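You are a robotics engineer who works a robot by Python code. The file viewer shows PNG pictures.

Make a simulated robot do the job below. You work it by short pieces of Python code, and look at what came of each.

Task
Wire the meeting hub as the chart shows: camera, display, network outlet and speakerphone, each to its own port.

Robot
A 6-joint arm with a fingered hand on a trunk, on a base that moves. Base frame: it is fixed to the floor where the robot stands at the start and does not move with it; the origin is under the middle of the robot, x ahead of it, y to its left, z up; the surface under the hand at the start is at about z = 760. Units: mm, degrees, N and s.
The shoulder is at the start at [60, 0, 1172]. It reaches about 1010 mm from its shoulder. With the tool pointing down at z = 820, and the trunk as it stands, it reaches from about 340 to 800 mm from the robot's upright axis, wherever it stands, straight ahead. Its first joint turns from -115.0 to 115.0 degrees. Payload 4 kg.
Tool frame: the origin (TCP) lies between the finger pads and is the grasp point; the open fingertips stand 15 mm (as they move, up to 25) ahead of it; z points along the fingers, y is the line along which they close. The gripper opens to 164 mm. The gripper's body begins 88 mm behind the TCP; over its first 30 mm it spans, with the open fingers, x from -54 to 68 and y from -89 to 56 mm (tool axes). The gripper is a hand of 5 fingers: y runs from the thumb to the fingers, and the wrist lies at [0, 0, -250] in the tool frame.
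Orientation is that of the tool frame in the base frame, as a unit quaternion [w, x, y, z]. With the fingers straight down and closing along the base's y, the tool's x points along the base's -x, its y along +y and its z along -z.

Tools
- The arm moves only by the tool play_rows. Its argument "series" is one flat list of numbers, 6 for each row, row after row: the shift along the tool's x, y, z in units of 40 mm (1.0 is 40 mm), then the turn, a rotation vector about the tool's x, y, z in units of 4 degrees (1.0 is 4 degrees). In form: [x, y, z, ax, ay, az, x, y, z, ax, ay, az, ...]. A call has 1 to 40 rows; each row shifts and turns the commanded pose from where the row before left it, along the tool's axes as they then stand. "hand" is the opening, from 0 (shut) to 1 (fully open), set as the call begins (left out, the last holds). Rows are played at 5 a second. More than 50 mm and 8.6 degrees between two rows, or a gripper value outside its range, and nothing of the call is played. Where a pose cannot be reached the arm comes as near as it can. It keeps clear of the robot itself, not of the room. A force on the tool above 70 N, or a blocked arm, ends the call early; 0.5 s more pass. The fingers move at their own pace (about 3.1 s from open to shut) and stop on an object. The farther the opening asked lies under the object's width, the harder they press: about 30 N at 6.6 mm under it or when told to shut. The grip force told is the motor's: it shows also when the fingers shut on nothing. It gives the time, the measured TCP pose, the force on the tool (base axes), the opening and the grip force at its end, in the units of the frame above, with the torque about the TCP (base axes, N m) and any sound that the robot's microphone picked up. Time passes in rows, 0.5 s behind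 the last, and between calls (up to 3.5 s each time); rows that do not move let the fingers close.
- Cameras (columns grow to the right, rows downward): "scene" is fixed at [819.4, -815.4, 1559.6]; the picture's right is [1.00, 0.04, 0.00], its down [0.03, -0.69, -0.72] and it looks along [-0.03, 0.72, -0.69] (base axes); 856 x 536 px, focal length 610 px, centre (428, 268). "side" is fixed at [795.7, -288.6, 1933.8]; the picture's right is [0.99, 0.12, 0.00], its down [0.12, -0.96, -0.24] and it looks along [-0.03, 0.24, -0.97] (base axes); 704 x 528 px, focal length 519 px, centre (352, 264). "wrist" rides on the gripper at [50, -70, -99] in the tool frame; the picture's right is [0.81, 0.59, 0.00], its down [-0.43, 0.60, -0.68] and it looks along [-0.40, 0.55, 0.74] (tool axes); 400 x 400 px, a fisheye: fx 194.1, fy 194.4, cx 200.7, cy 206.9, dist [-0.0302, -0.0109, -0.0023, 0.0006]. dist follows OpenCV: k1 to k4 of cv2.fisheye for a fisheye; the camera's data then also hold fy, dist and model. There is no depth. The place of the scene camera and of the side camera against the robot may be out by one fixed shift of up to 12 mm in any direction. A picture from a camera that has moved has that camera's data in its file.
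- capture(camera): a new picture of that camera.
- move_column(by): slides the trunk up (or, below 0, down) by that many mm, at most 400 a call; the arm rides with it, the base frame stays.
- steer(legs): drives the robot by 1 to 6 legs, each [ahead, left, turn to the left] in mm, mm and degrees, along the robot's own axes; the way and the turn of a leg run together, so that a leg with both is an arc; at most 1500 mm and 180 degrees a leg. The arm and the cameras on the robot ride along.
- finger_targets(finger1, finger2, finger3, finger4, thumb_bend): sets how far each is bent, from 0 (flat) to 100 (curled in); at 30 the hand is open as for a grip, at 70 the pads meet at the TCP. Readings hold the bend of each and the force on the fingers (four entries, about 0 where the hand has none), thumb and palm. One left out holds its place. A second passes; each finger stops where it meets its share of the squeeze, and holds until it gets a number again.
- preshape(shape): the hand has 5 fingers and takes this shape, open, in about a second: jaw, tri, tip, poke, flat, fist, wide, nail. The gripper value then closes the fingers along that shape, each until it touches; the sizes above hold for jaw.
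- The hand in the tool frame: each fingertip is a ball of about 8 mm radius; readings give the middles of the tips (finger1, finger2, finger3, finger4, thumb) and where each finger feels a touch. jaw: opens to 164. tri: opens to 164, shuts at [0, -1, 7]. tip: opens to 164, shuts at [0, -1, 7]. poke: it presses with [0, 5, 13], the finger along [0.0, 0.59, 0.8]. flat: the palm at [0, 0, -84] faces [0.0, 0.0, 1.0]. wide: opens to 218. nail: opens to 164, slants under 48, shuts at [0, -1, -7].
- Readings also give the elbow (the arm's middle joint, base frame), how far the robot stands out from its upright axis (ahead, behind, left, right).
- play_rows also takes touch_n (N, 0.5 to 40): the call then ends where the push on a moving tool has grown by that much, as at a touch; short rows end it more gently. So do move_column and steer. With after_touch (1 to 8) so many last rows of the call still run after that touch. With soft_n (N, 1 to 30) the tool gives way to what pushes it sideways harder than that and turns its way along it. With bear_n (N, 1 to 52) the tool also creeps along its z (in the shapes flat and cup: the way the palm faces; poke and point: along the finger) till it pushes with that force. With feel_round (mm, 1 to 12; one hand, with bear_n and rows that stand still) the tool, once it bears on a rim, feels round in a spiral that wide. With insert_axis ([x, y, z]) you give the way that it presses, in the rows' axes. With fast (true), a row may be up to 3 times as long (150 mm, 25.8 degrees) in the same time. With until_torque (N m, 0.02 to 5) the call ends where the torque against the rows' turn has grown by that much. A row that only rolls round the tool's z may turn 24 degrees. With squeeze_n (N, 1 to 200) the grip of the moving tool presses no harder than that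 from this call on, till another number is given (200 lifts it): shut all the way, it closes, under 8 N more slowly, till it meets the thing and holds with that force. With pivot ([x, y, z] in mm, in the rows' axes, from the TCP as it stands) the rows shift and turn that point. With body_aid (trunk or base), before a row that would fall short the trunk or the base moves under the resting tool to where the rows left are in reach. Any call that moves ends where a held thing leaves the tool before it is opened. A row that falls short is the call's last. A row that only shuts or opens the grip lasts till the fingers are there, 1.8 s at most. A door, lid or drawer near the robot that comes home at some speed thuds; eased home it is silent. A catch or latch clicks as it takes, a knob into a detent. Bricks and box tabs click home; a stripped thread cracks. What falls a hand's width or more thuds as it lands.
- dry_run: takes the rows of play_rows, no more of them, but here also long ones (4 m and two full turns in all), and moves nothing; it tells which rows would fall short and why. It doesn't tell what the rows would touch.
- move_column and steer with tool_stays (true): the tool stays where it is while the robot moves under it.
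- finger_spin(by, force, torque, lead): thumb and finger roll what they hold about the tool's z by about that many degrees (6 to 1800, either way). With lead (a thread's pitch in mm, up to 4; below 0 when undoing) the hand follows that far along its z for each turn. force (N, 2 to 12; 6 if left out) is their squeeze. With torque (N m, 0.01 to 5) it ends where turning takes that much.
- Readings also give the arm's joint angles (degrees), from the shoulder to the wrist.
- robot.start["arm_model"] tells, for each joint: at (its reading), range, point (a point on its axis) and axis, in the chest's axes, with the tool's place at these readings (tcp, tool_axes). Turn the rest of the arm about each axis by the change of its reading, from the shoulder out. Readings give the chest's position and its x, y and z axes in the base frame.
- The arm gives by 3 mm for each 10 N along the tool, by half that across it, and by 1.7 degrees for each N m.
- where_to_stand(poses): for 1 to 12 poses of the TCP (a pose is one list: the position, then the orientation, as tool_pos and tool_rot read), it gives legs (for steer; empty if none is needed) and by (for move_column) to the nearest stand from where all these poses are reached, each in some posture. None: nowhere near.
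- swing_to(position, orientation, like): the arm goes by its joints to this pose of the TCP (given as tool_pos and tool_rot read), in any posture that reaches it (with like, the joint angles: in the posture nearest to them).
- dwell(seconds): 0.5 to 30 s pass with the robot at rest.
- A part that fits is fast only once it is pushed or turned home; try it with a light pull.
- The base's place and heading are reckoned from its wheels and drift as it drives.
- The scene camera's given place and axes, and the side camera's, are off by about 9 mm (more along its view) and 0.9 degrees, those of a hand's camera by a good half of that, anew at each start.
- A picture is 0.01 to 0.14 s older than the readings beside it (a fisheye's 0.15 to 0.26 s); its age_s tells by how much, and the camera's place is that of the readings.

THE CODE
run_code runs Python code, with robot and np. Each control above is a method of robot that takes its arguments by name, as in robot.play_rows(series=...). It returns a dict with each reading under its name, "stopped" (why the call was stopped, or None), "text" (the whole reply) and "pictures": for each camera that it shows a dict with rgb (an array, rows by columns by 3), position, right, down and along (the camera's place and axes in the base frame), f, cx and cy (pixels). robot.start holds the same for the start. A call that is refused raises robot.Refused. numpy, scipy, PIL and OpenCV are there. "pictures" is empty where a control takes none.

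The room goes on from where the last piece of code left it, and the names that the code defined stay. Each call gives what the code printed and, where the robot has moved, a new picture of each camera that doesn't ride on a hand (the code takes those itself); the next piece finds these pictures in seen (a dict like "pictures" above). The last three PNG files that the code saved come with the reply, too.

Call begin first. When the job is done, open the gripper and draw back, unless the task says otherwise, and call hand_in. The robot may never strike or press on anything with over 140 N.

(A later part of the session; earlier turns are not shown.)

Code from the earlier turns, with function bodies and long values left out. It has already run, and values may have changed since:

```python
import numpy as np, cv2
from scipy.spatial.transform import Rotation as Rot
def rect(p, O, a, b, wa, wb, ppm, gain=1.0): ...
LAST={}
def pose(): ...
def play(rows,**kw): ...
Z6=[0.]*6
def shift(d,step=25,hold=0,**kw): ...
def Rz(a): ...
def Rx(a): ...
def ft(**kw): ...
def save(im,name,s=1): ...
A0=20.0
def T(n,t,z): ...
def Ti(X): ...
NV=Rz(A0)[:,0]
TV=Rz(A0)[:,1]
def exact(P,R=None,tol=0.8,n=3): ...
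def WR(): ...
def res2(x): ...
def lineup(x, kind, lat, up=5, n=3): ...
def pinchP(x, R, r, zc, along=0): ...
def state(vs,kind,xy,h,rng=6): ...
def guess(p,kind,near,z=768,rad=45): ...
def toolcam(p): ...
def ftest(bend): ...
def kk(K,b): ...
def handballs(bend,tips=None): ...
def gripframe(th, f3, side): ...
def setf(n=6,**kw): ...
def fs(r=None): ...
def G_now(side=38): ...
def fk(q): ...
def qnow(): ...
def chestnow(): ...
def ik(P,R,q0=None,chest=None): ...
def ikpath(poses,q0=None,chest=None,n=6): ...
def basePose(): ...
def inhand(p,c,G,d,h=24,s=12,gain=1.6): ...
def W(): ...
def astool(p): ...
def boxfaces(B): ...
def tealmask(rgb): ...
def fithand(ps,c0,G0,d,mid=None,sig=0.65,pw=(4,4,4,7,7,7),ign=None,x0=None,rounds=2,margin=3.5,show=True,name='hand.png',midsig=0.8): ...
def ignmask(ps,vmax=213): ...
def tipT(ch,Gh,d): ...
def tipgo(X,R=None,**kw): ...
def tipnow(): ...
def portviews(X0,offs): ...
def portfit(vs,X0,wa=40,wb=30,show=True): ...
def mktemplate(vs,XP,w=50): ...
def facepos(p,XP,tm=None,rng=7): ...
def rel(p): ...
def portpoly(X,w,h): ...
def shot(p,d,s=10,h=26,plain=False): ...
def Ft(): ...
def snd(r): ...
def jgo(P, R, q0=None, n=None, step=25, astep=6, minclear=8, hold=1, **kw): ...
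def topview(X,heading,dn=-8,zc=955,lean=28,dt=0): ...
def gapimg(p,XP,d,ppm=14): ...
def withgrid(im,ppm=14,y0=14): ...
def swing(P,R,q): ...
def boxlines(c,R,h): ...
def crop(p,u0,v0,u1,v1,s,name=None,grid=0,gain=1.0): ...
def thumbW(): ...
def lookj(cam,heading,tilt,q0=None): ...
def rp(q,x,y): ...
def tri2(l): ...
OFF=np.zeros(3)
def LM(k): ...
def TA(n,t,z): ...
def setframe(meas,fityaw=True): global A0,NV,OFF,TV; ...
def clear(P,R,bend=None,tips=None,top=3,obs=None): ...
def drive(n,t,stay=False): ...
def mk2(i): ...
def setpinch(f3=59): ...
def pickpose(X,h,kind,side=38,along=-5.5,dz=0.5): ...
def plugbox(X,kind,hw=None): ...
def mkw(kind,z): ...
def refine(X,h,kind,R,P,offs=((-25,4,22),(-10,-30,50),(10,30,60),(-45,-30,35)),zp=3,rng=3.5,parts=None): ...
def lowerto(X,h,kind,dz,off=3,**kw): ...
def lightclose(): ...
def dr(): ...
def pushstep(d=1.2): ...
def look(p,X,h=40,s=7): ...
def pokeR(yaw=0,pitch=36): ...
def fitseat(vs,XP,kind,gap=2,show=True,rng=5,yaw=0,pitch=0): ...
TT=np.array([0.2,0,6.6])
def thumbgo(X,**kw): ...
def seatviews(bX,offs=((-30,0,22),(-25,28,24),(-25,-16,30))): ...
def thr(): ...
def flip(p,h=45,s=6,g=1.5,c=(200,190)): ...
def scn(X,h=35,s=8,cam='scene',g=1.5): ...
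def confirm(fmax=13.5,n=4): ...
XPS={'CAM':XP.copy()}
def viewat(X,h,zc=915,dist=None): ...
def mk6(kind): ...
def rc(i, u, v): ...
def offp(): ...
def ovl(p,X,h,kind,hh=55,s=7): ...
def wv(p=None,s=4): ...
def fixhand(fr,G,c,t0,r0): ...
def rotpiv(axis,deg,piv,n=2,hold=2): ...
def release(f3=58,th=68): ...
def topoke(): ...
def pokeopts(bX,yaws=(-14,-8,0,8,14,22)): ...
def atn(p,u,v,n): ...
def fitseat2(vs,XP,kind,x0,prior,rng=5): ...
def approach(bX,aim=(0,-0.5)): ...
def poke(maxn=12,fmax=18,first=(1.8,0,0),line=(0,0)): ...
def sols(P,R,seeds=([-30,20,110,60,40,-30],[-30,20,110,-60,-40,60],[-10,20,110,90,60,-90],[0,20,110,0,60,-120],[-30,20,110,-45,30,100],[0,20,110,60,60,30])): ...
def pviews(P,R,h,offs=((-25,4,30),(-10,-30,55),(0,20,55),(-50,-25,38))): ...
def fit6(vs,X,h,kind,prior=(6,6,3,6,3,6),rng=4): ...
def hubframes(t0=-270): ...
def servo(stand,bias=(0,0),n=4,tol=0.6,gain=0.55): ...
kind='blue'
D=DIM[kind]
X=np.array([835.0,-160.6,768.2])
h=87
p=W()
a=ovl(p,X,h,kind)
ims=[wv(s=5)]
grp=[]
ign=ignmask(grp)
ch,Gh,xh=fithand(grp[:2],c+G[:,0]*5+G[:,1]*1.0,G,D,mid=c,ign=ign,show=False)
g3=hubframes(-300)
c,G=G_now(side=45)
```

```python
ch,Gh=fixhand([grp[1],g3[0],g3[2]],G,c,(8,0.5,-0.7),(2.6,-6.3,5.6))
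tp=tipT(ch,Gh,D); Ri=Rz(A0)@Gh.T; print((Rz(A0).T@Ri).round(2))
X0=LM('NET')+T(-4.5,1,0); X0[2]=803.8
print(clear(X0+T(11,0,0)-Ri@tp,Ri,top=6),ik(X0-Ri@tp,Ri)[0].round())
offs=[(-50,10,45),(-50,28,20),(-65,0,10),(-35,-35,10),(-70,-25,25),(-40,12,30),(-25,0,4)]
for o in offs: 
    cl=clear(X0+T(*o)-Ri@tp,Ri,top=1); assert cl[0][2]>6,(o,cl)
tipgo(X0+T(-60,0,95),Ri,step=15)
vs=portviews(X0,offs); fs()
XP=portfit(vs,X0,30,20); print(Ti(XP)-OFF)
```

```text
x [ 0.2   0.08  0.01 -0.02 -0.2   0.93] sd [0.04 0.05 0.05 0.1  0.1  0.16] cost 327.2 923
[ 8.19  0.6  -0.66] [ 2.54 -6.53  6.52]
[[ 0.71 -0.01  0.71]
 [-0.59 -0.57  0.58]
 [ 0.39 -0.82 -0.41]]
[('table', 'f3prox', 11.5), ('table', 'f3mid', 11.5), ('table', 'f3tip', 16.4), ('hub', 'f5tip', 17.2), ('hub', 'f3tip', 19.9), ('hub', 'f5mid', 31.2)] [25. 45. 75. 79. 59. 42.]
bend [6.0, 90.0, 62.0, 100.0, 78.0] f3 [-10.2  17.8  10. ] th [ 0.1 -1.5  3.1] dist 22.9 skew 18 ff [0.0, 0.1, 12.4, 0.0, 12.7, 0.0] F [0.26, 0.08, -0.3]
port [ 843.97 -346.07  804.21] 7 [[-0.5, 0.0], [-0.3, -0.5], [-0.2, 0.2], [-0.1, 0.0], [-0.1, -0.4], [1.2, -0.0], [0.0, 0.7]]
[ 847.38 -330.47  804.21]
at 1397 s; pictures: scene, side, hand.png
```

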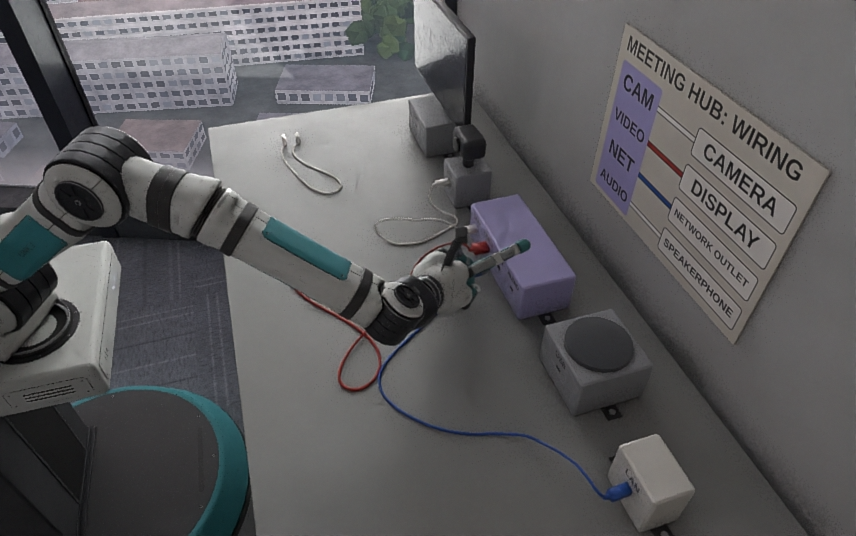

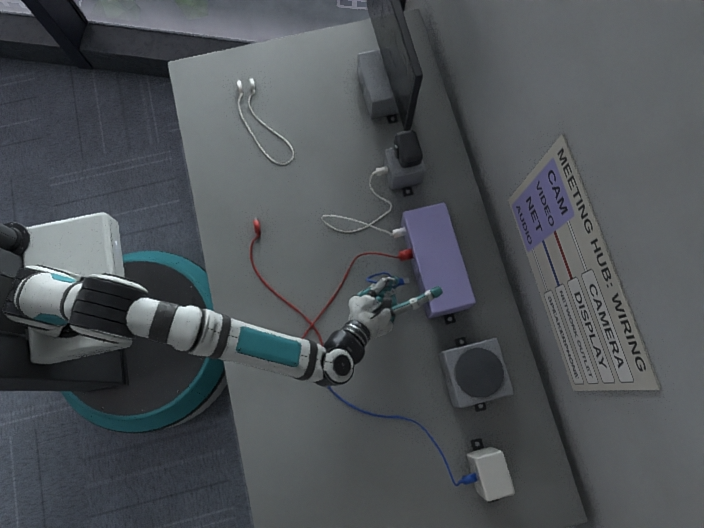

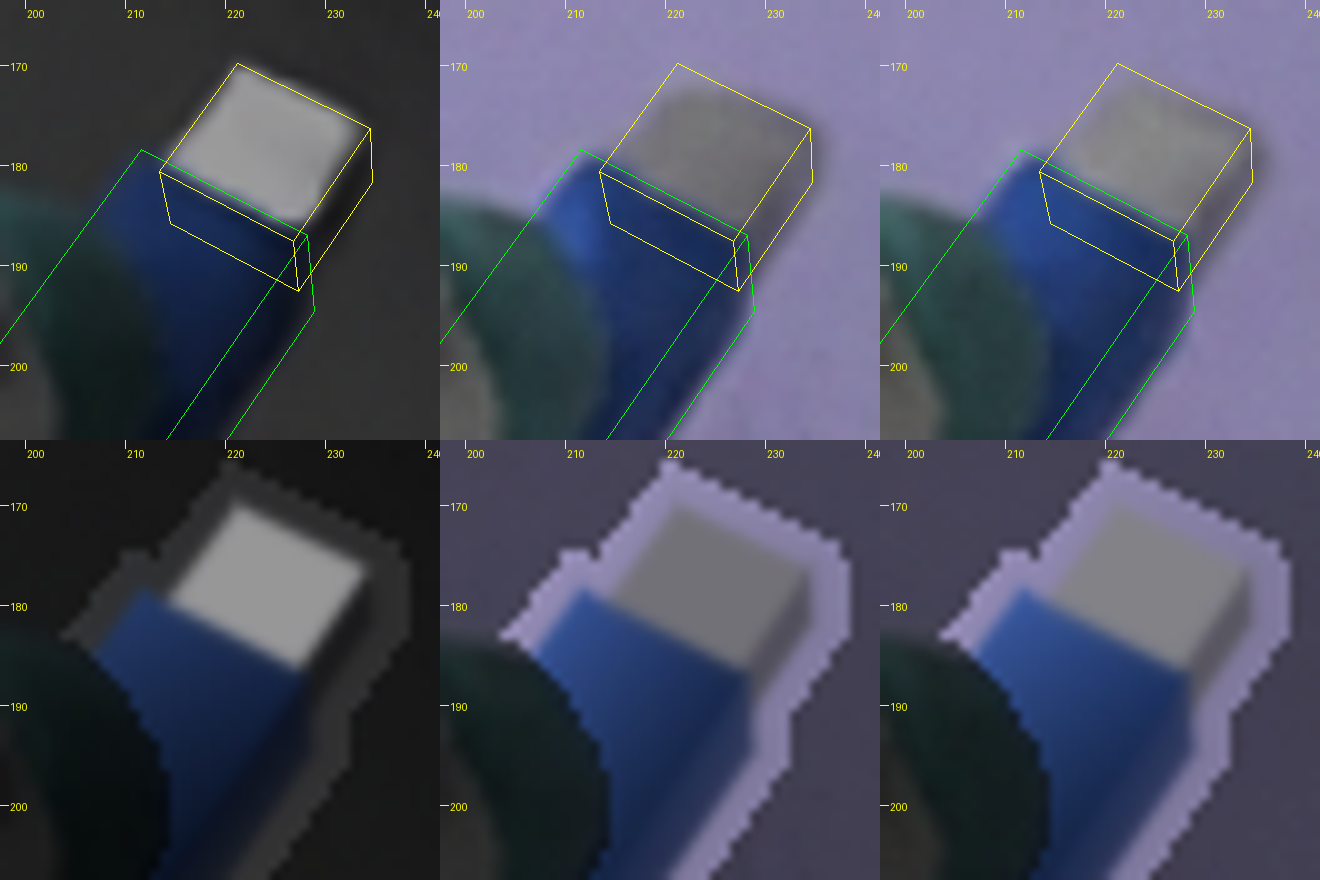

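```python
XPS['NET']=XP.copy(); setframe(XPS); Ri=Rz(A0)@Gh.T
TM=mktemplate(vs,XP,44)
tipgo(XP+T(-12,0,0),step=6,hold=3,check=False)
p=servo(12,n=3); s0=shot(p,D); fs()
shift(T(7,0,0),step=2,hold=3)
p=servo(5,n=4,tol=0.8); print(dr())
save(np.hstack([s0,shot(p,D),shot(p,D,plain=True)]),'s.png')
```

```text
A0 20.75 OFF [-1.66  3.04] res [[-0.3, -0.4], [0.1, -0.6], [0.3, 0.8], [-0.1, 0.2]]
  rel [-12.08  -0.16  -2.22] 0.96
  rel [-11.65  -0.58  -1.01] 0.96
  rel [-11.36   0.02  -0.65] 0.94
bend [6.0, 90.0, 62.0, 100.0, 78.0] f3 [-10.2  17.8  10. ] th [ 0.1 -1.5  3.1] dist 22.9 skew 18 ff [0.0, 0.0, 12.3, 0.0, 12.8, 0.0] F [0.35, -0.23, 0.07]
  rel [-4.51 -0.4  -1.09] 0.91
  rel [-5.55 -0.56  1.07] 0.92
  rel [-3.37  1.28 -0.83] 0.90
  rel [-3.9   1.32 -2.27] 0.90
[-5.4  0.9  0.1]
at 1404 s; pictures: scene, side, s.png
```

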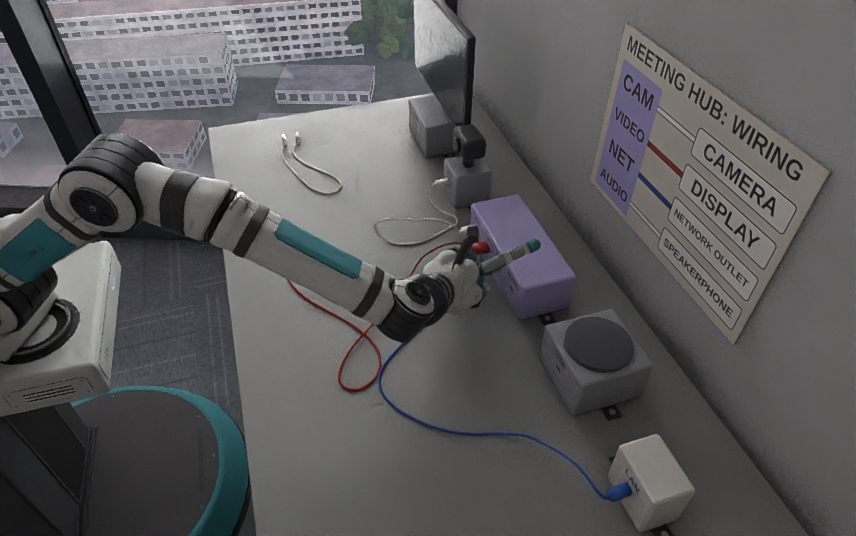

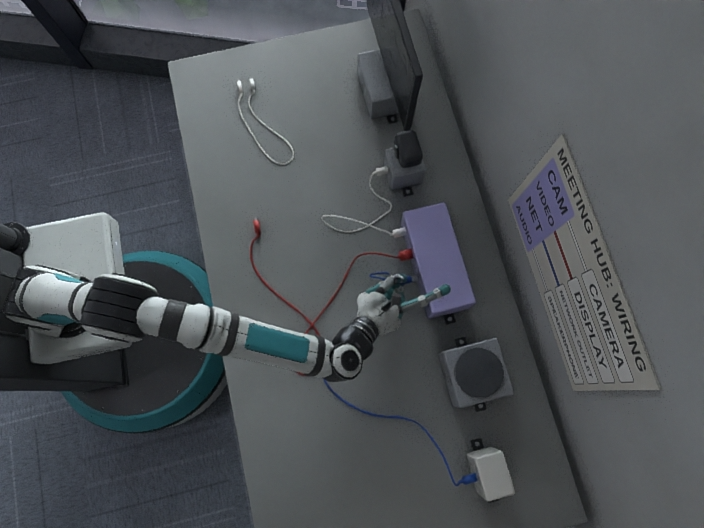

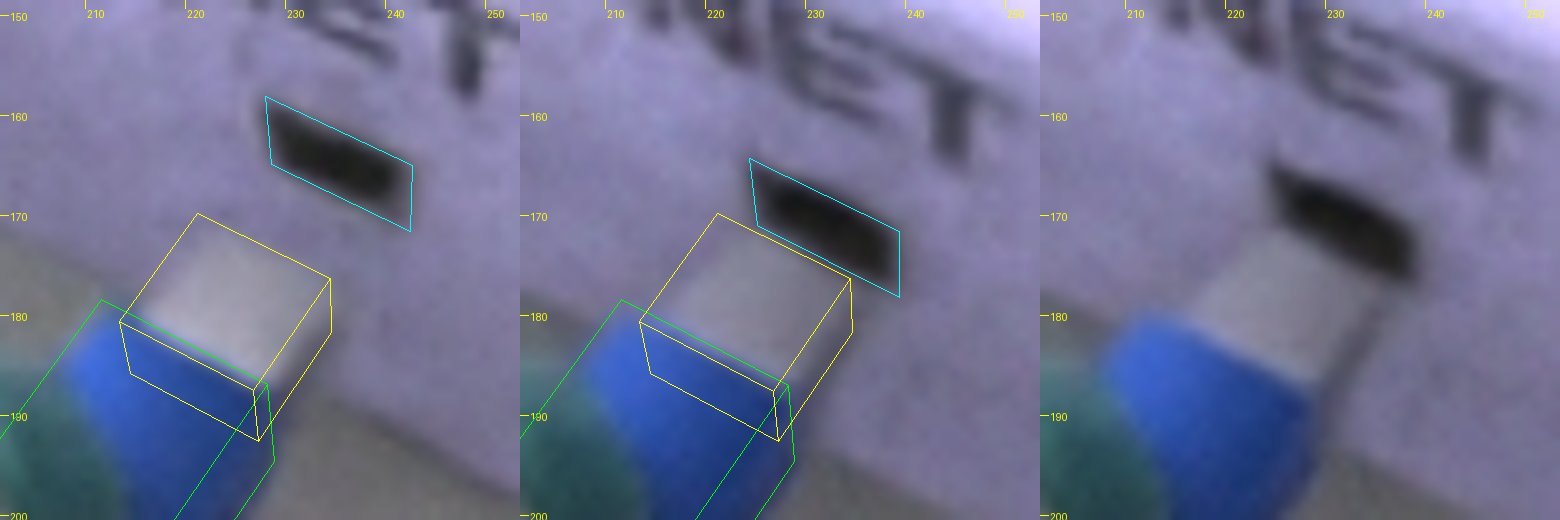

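```python
r=shift(T(11,-0.3,0.8),step=.6,touch_n=2.0,hold=2); print(r['stopped'],snd(r)); r=play([Z6]*3)
p=W(); print(dr(),rel(p),Ft()); ims=[shot(p,D,plain=True,s=6,h=22)]
for i in range(5):
    r,p,F=pushstep(1.1); ims.append(shot(p,D,plain=True,s=6,h=22))
    if F[0]<-6 or snd(r): break
save(np.hstack(ims[-7:]),'s.png'); fs()
```

```text
stopped in row 12: the force on the tool changed by as much as was asked; the commanded pose now lies on the row's line, as far along as the tool got []
[-0.6  0.  -0.7] (array([ 0.03,  0.51, -0.73]), np.float32(0.84877354)) [-0.16  0.33 -0.08]
[0.9 0.5 1. ] [-1.6  0.6  0.7] [0.0, 0.0, 12.4, 0.0, 14.0, 0.0] [-8.6 18.2 10.6] [ 0.1 -1.5  3.1] []
[0.3 0.3 1.1] [-2.1  0.7  0. ] [0.1, 0.0, 12.2, 0.0, 13.6, 0.0] [-10.6  17.9  11. ] [ 0.1 -1.5  3.1] []
[2.2 1.2 2.6] [-3.5  0.5  0.6] [0.0, 0.0, 12.3, 0.0, 13.8, 0.0] [-10.6  17.9  11. ] [ 0.1 -1.5  3.1] []
[1.4 0.7 2.9] [-4.3  1.2  0.9] [0.1, 0.0, 12.2, 0.0, 14.1, 0.0] [-10.6  17.9  11. ] [0.1 0.5 3.5] []
[5.  0.9 1.4] [-3.5  0.4  1.4] [0.0, 0.0, 12.3, 0.0, 13.9, 0.0] [-10.6  17.9  11. ] [0.1 0.5 3.5] []
bend [6.0, 90.0, 62.0, 100.0, 78.0] f3 [-10.6  17.9  11. ] th [0.1 0.5 3.5] dist 21.8 skew 20 ff [0.0, 0.0, 12.3, 0.0, 13.9, 0.0] F [-3.4, -0.81, 1.35]
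at 1413 s; pictures: scene, side, s.png
```

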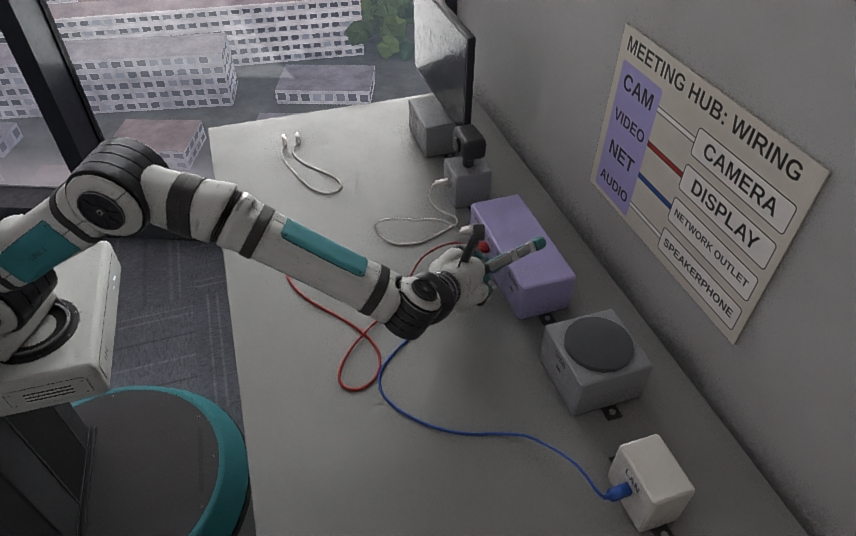

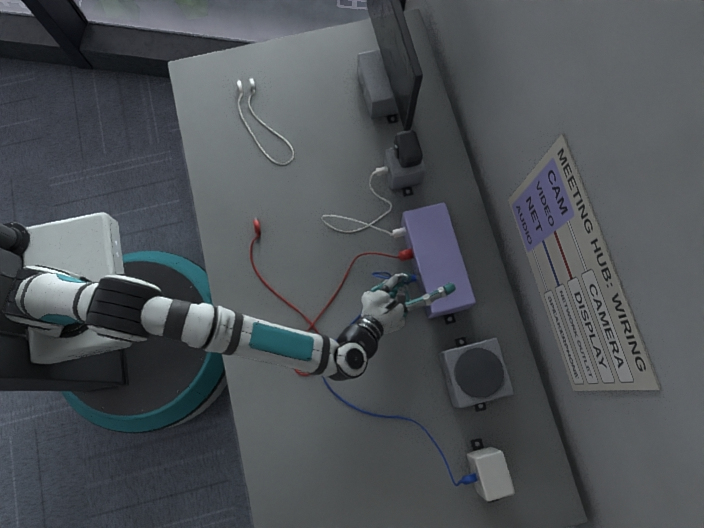

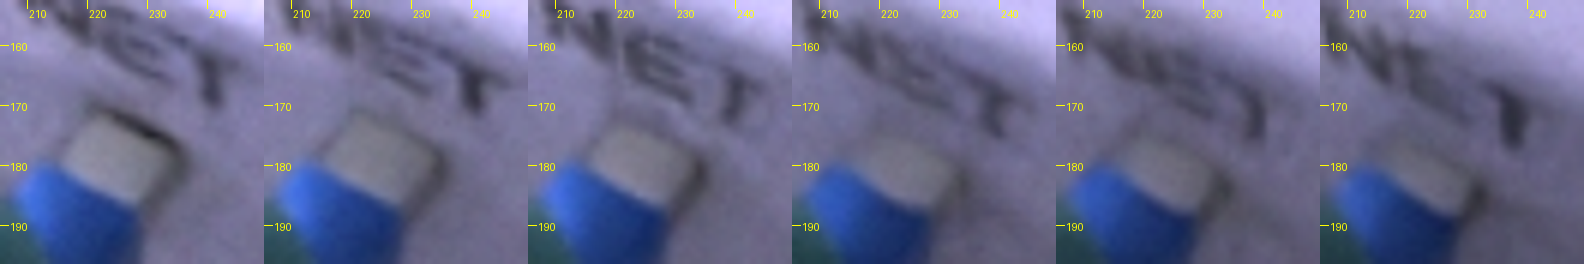

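```python
ims=[]
for i in range(14):
    r,p,F=pushstep(1.1); ims.append(shot(p,D,plain=True,s=6,h=22))
    if F[0]<-13.5 or snd(r) or dr()[0]>16: break
save(np.hstack(ims[-7:]),'s.png'); fs()
```

```text
[4.8 0.9 2.5] [-4.   0.4 -0. ] [0.1, 0.0, 12.3, 0.0, 13.3, 0.1] [-10.6  17.9  11. ] [0.1 0.5 3.5] []
[4.9 1.  2.4] [-5.9  1.3 -0.2] [0.0, 0.0, 12.3, 0.0, 13.8, 0.0] [-10.6  17.9  11. ] [0.1 0.5 3.5] []
[6.6 2.2 3.4] [-8.6  1.5  0.3] [0.0, 0.1, 12.3, 0.0, 13.5, 0.0] [-11.5  17.9  11.1] [0.1 0.5 3.5] []
[7.2 1.9 3.5] [-10.3   1.    0.4] [0.0, 0.0, 12.4, 0.0, 13.7, 0.0] [-11.5  17.9  11.1] [0.1 0.5 3.5] []
[8.6 1.4 2.6] [-10.8   1.3   0.7] [0.1, 0.0, 12.4, 0.0, 13.5, 0.0] [-11.5  17.9  11.1] [0.1 0.5 3.5] []
[8.  1.5 1.9] [-9.6  1.6  1.8] [0.0, 0.0, 12.3, 0.0, 14.6, 0.0] [-11.5  17.9  11.1] [0.1 0.5 3.5] []
[9.9 1.3 1.5] [-10.4   2.3   0.6] [0.0, 0.0, 12.4, 0.0, 13.9, 0.0] [-11.6  17.9  11.4] [0.1 0.5 3.5] []
[11.7  1.8  2.1] [-10.9   1.4  -0.8] [0.1, 0.1, 12.6, 0.1, 12.5, 0.0] [-11.6  17.9  11.4] [0.  0.4 2.2] []
[11.7  1.8  1.9] [-10.7   1.7   0.4] [0.0, 0.0, 12.4, 0.0, 13.4, 0.0] [-11.6  17.9  11.4] [-0.6  0.7  3. ] []
[12.7  3.   2.8] [-11.1   0.8  -0.1] [0.1, 0.1, 12.7, 0.1, 12.5, 0.1] [-11.6  17.9  11.4] [ 0.1 -0.1  1.6] []
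[14.7  2.4  2.5] [-11.3   0.6   0.9] [0.1, 0.1, 12.4, 0.0, 13.7, 0.0] [-11.6  17.9  11.4] [ 0.1 -0.1  1.6] []
[16.1  3.1  2. ] [-12.1   1.4   1.1] [0.0, 0.1, 12.4, 0.0, 13.7, 0.0] [-12.6  18.4  11.2] [-0.2  0.7  2.2] []
bend [6.0, 91.0, 62.0, 100.0, 78.0] f3 [-12.6  18.4  11.2] th [-0.2  0.7  2.2] dist 23.4 skew 23 ff [0.0, 0.1, 12.4, 0.0, 13.7, 0.0] F [-11.83, -3.01, 1.08]
at 1426 s; pictures: scene, side, s.png
```

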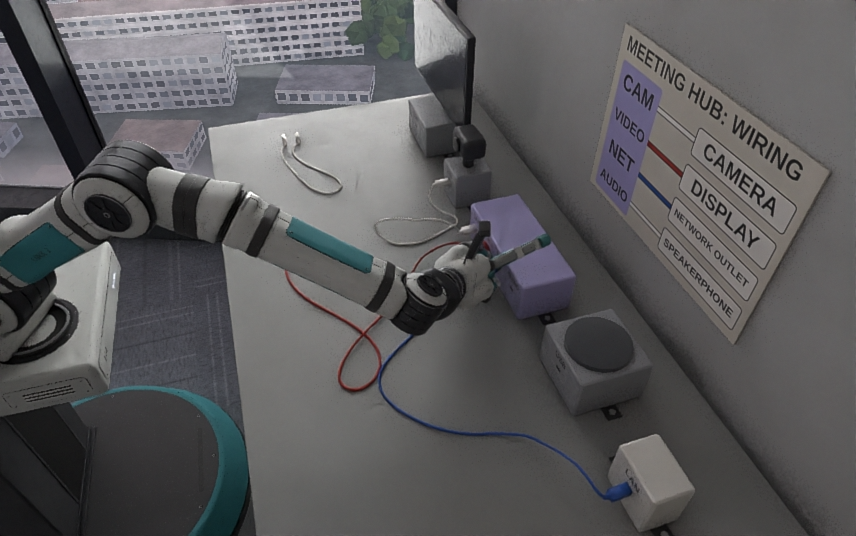

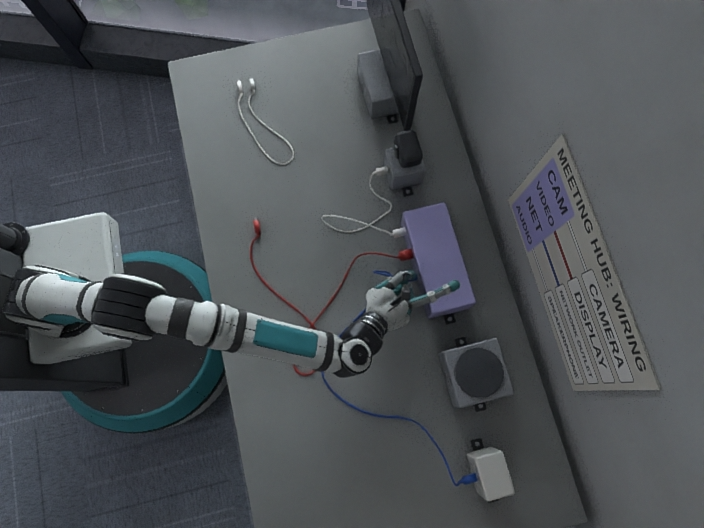

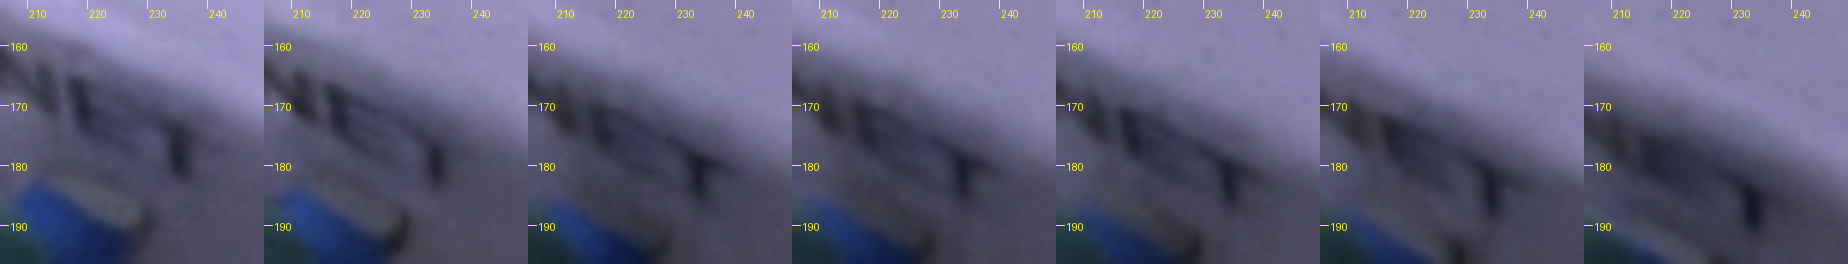

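```python
release(58,67); p1=W()
r=shift(T(-12,-28,1),step=3,touch_n=2.5,hold=2); print(r['stopped'],r['finger forces']); p2=W()
r=shift(T(-30,-8,3),step=4,touch_n=2.0,hold=3); print(r['stopped'],r['finger forces']); p3=W()
save(np.hstack([look(q,XP-NV*20) for q in (p1,p2,p3)]),'s.png')
Xc=XP+T(-70,-40,0); save(np.hstack([scn(Xc,h=55,s=7),scn(Xc,h=55,s=7,cam='side')]),'sc.png')
save(cv2.resize(np.clip(p3['rgb'][100:350,80:330]*1.4,0,255).astype(np.uint8),None,fx=3,fy=3,interpolation=cv2.INTER_CUBIC),'w.png')
```

```text
[15.9  2.9  2.2] [-8.   0.8 -1.1]
[14.   3.4  2.2] [-3.6  1.9 -1. ]
bend [6.0, 90.0, 63.0, 100.0, 74.0] f3 [-12.7  16.3   9.7] th [ 0.  -7.   6.4] dist 26.7 skew 7 ff [0.1, 0.1, 4.2, 0.1, 0.7, 0.0] F [-3.27, -0.42, -3.5]
[('table', 'f3prox', 9.9), ('table', 'f3mid', 9.9)]
bend [6.0, 90.0, 59.0, 100.0, 70.0] f3 [-17.7  22.4   9.8] th [  0.4 -16.8   7.6] dist 43.2 skew 3 ff [0.0, 0.0, 0.0, 0.0, 0.0, 0.0] F [-0.49, -0.23, -0.77]
bend [6.0, 90.0, 56.0, 100.0, 69.0] f3 [-20.4  26.5   9.5] th [ -0.2 -12.9   6.5] dist 44.4 skew 4 ff [0.0, 0.0, 0.1, 0.0, 0.0, 0.0] F [-0.08, -0.35, 0.12]
None [0.1, 0.0, 0.0, 0.0, 0.0, 0.1]
None [0.0, 0.0, 0.1, 0.0, 0.1, 0.1]
at 1437 s; pictures: scene, side, s.png, sc.png, w.png
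```

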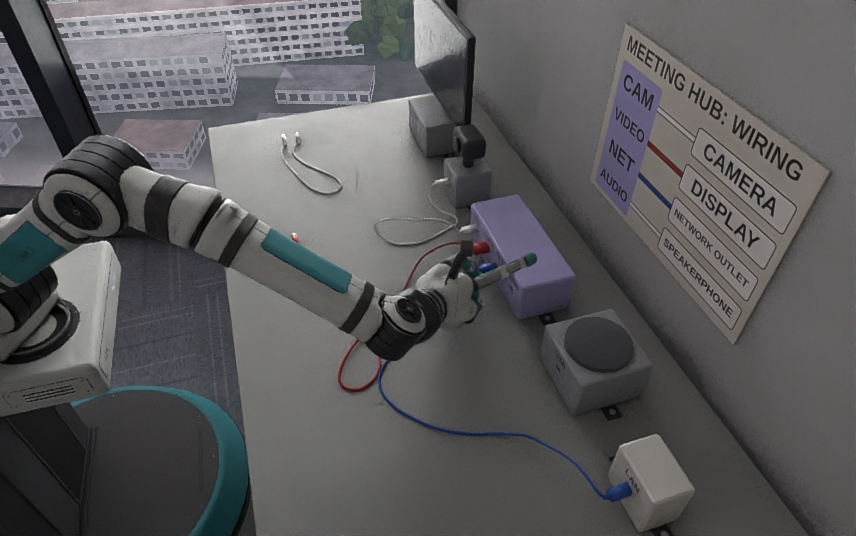

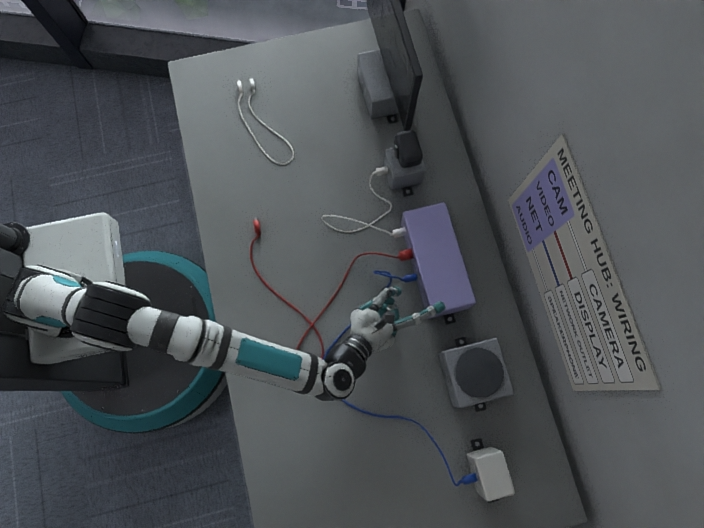

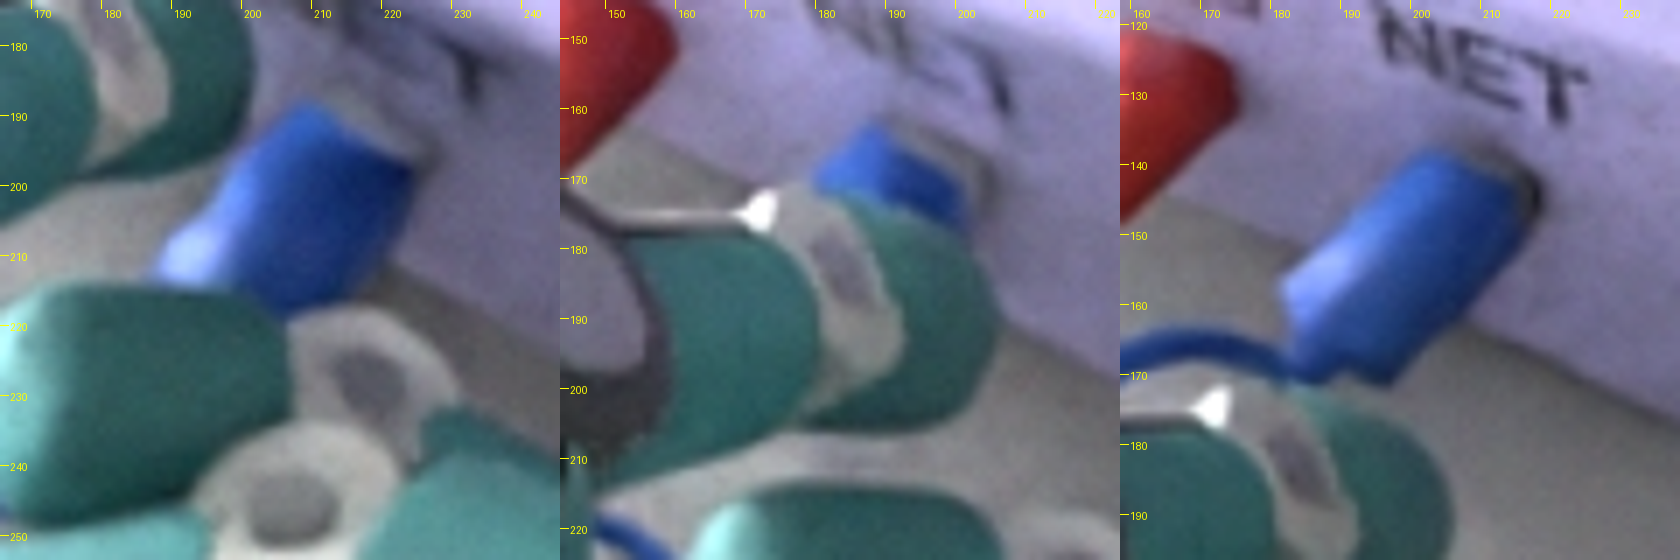

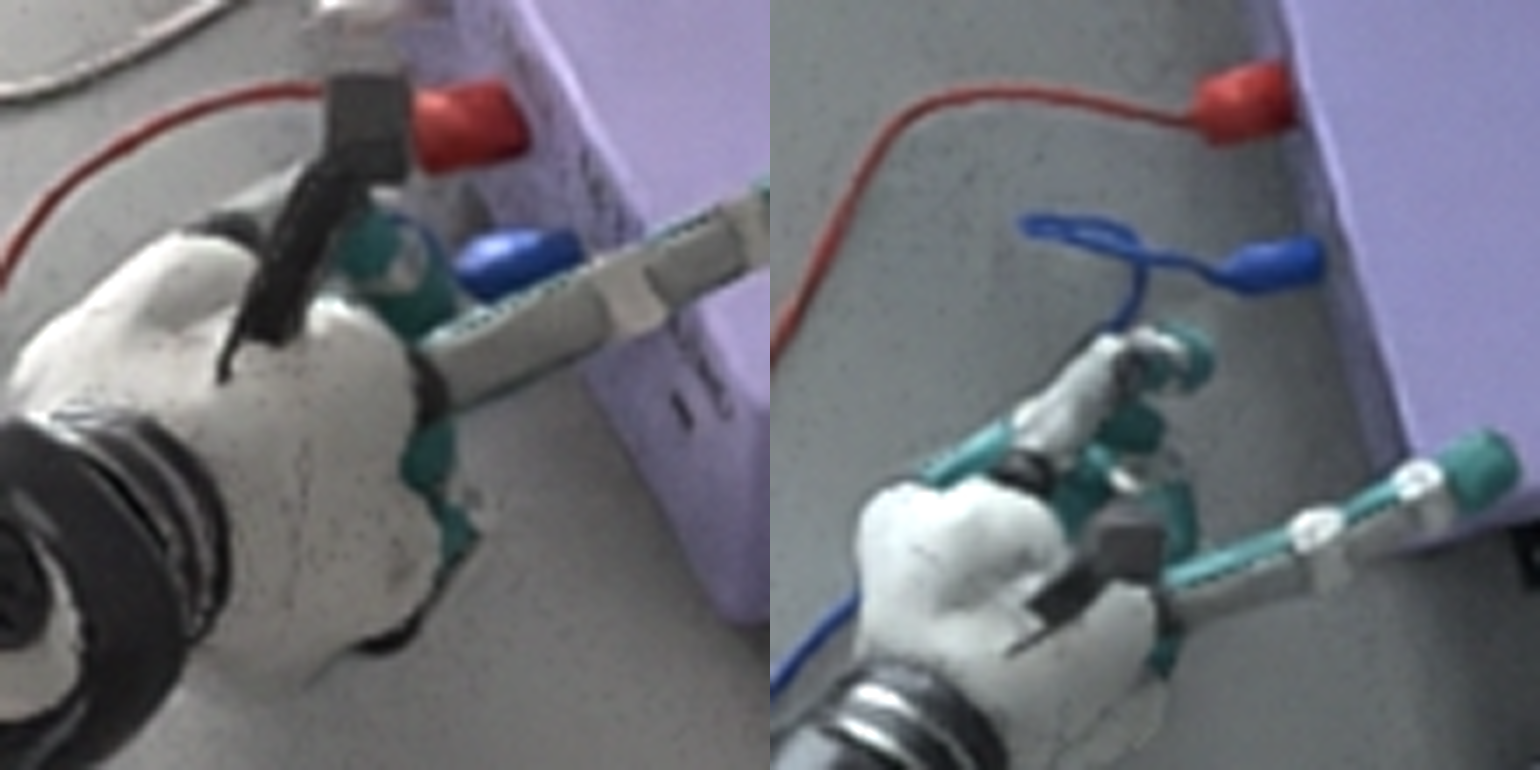

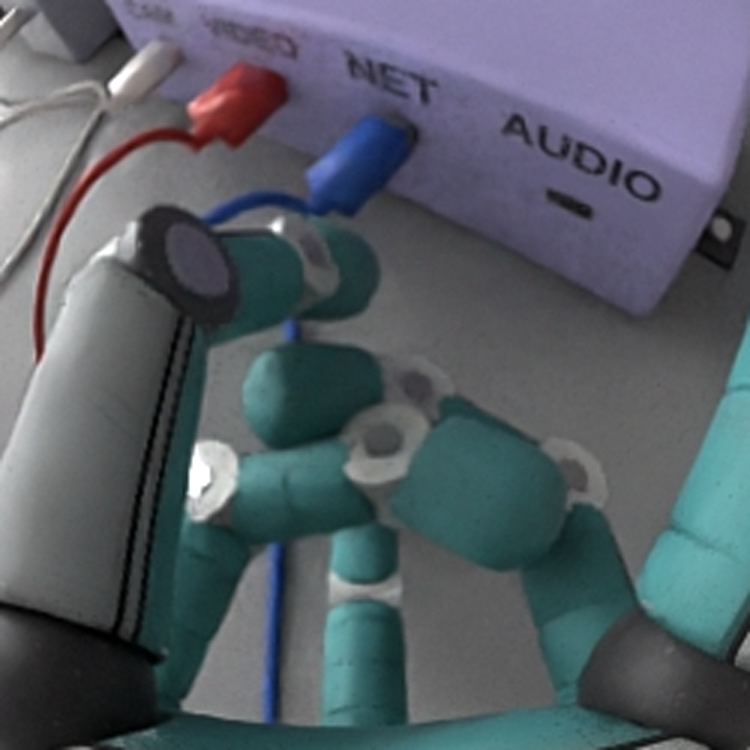

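```python
r=shift(T(-20,-15,30),step=8,touch_n=2); r=shift(T(-40,0,105),step=20); print(clear(*pose(),[30]*5,None))
topoke()
bX=XP+T(-41,3,0)
pokeopts(bX,(-8,0,8,14)); print(qnow().round())
```

```text
[('table', 'f3tip', 103.0), ('hub', 'f2tip', 104.0), ('spk', 'f2tip', 108.3)]
[75.0, 76.0, 75.0, 75.0, 83.0] [-0.4, 0.3, 6.9]
-8 [[10.0, 16.0, 105.0, 28.0, 6.0, -30.0], [10.0, 23.0, 103.0, 90.0, 2.0, -92.0], [9.0, 28.0, 98.0, 97.0, 2.0, -98.0]] [('VIDEOplug', 'f1mid', 19.6), ('VIDEOplug', 'f1tip', 19.6), ('VIDEOplug', 'f2mid', 24.5)]
0 [[14.0, 17.0, 104.0, 62.0, 13.0, -71.0], [13.0, 23.0, 103.0, 84.0, 11.0, -93.0], [12.0, 29.0, 97.0, 86.0, 11.0, -94.0]] [('VIDEOplug', 'f1mid', 24.0), ('VIDEOplug', 'f1tip', 24.0), ('VIDEOplug', 'f2mid', 26.1)]
8 [[17.0, 18.0, 102.0, 68.0, 22.0, -82.0], [16.0, 25.0, 101.0, 80.0, 20.0, -95.0], [15.0, 30.0, 95.0, 80.0, 20.0, -95.0]] [('table', 'f5prox', 26.2), ('table', 'f5mid', 26.2), ('VIDEOplug', 'f2mid', 27.9)]
14 [[19.0, 20.0, 100.0, 68.0, 29.0, -87.0], [18.0, 26.0, 98.0, 77.0, 27.0, -96.0], [17.0, 32.0, 93.0, 77.0, 26.0, -96.0]] [('table', 'f5prox', 26.2), ('table', 'f5mid', 26.2), ('table', 'cam', 28.3)]
[32. 27. 84. 72. 67. 51.]
at 1456 s; pictures: scene, side
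```

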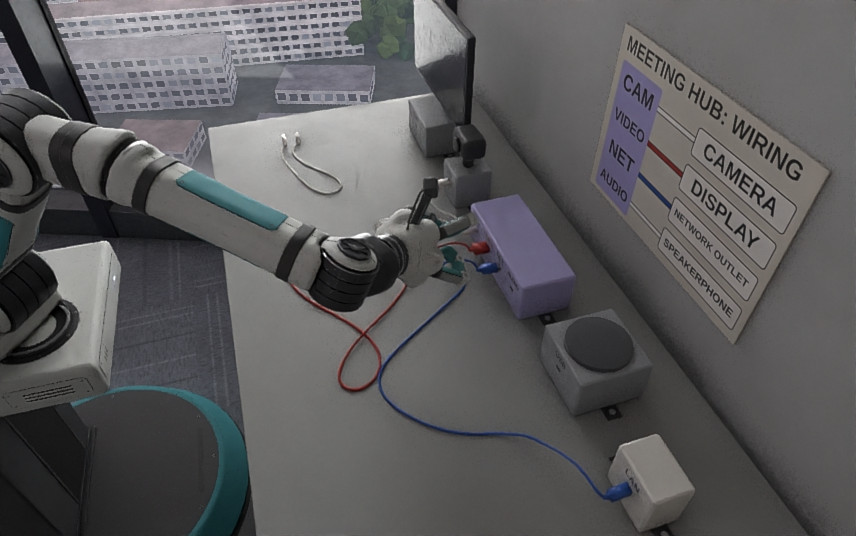

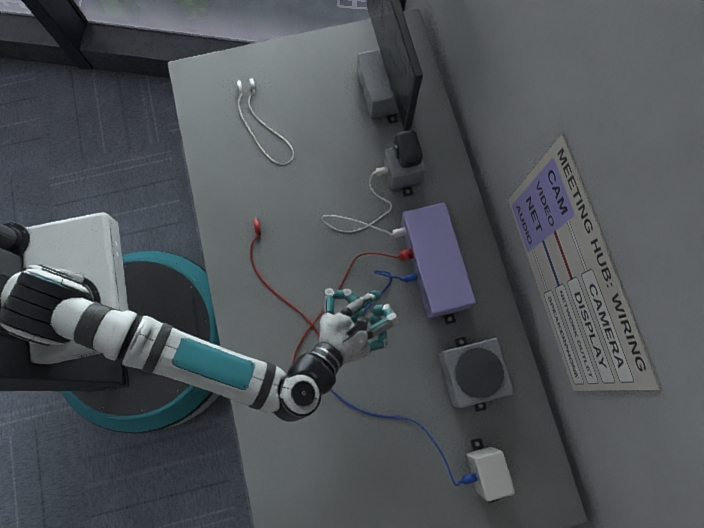

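```python
RP=pokeR(6,36)
jgo(bX+T(-55,-10,85)-RP@TT,RP,np.array([17,18,102,68,22,-82.]),astep=7); print(qnow().round())
vs2=seatviews(bX,((-25,25,50),(-25,-20,42),(-25,-55,55),(-25,-85,28),(-28,-30,24)))
bX=fitseat2(vs2,XP,'blue',[3.5,0,0,-4,0],[3,3,3,6,5]); print(Ti(bX-XP))
save(np.hstack([rect(p,XP,-TV,[0,0,-1],110,110,3,1.6) for p in vs2]),'port0.png')
```

```text
[ 17.  17. 102.  63.  22. -76.]
n 43 med abs 0.33 rms 0.45
gap,t,z,yaw,pitch [ 4.85 -0.32  1.6  -5.23  4.39]
[-41.55   3.49   4.81]
at 1470 s; pictures: scene, side, fit.png, port0.png
```

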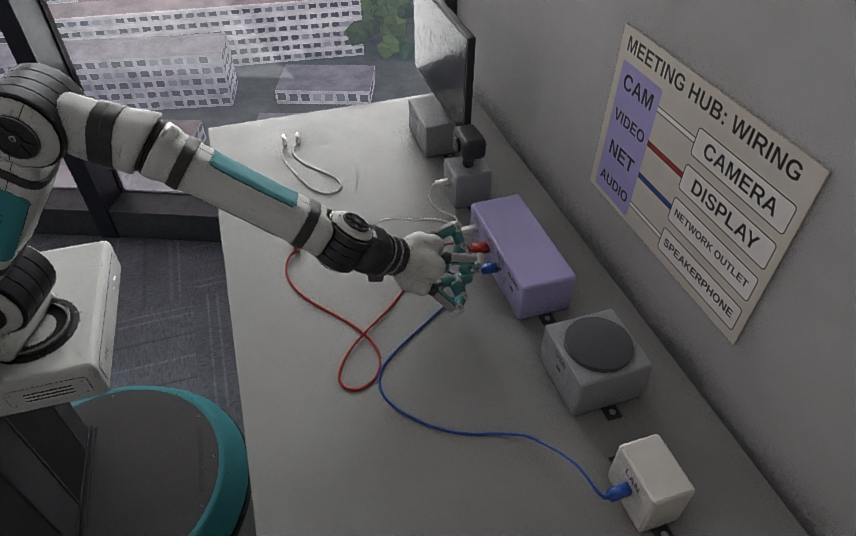

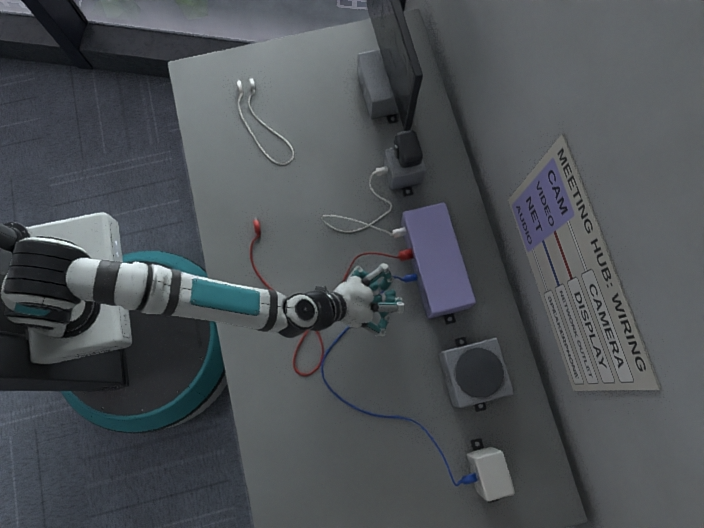

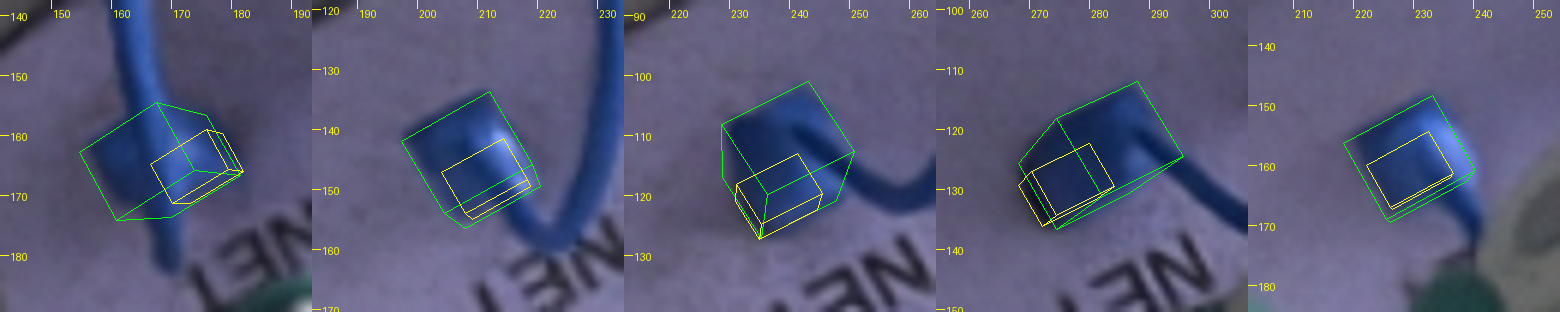

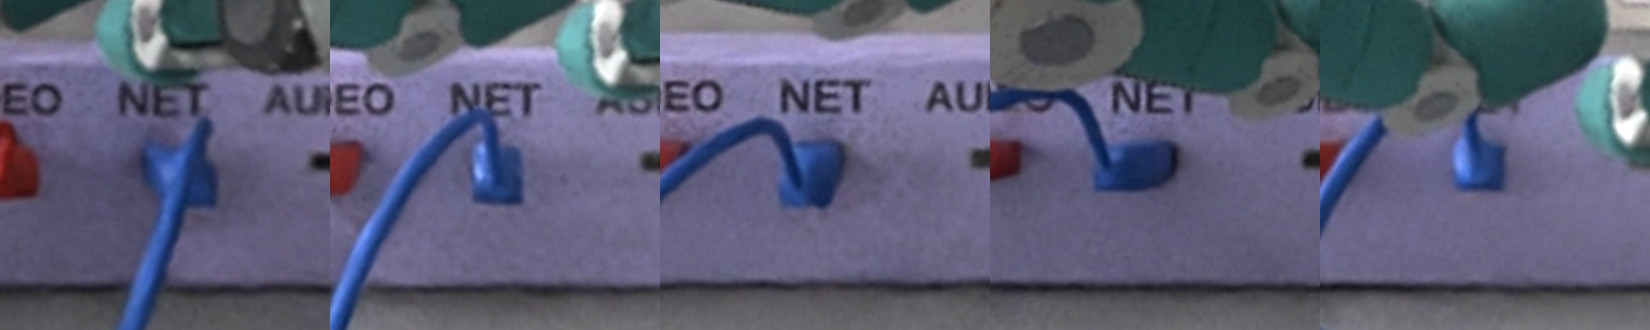

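```python
def approach2(bX,aim=(0,-1.0),side=-28):
    thumbgo(bX+T(-26,side,aim[1]),step=10,hold=1,check=False)
    thumbgo(bX+T(-20,aim[0],aim[1]),step=5,hold=2,check=False)
    exact(bX+T(-16,*aim)-RP@TT,RP); print(thr(),Ft().round(1))
    r=shift(NV*15,step=.8,touch_n=2.0,hold=2); print(r['stopped']); play([Z6]*3); print(thr(),Ft().round(1),LAST['finger forces'])
    return r
r=approach2(bX)
if r['stopped']: r=poke(maxn=11,line=(-0.3,1.6))
save(np.hstack([scn(XP-NV*20),scn(XP-NV*20,cam='side'),cv2.resize(flip(W()),(560,560))]),'sc.png')
```

```text
[-56.    2.7   5.7] [ 0.4  0.2 -0.5]
stopped in row 14: the force on the tool changed by as much as was asked; the commanded pose now lies on the row's line, as far along as the tool got
[-48.5   3.9   5.7] [-0.4  0.1  0.1] [0.0, 0.1, 0.1, 0.0, 0.0, 0.0]
[-47.2   3.4   4.9] [-5.   0.5  0.7] 2.9 [] None
[-48.4   1.7   4.1] [-7.4  0.3  0.5] 6.6 [] None
[-47.7   1.    4. ] [-9.6  0.3 -0.2] 8.5 [] None
[-48.3  -0.5   2.5] [-13.4   0.5  -0.2] 11.1 [] None
[-44.5  -0.5   2.1] [-9.3 -0.2  0.2] 7.4 ['heard: snap'] None
at 1485 s; pictures: scene, side, sc.png
```

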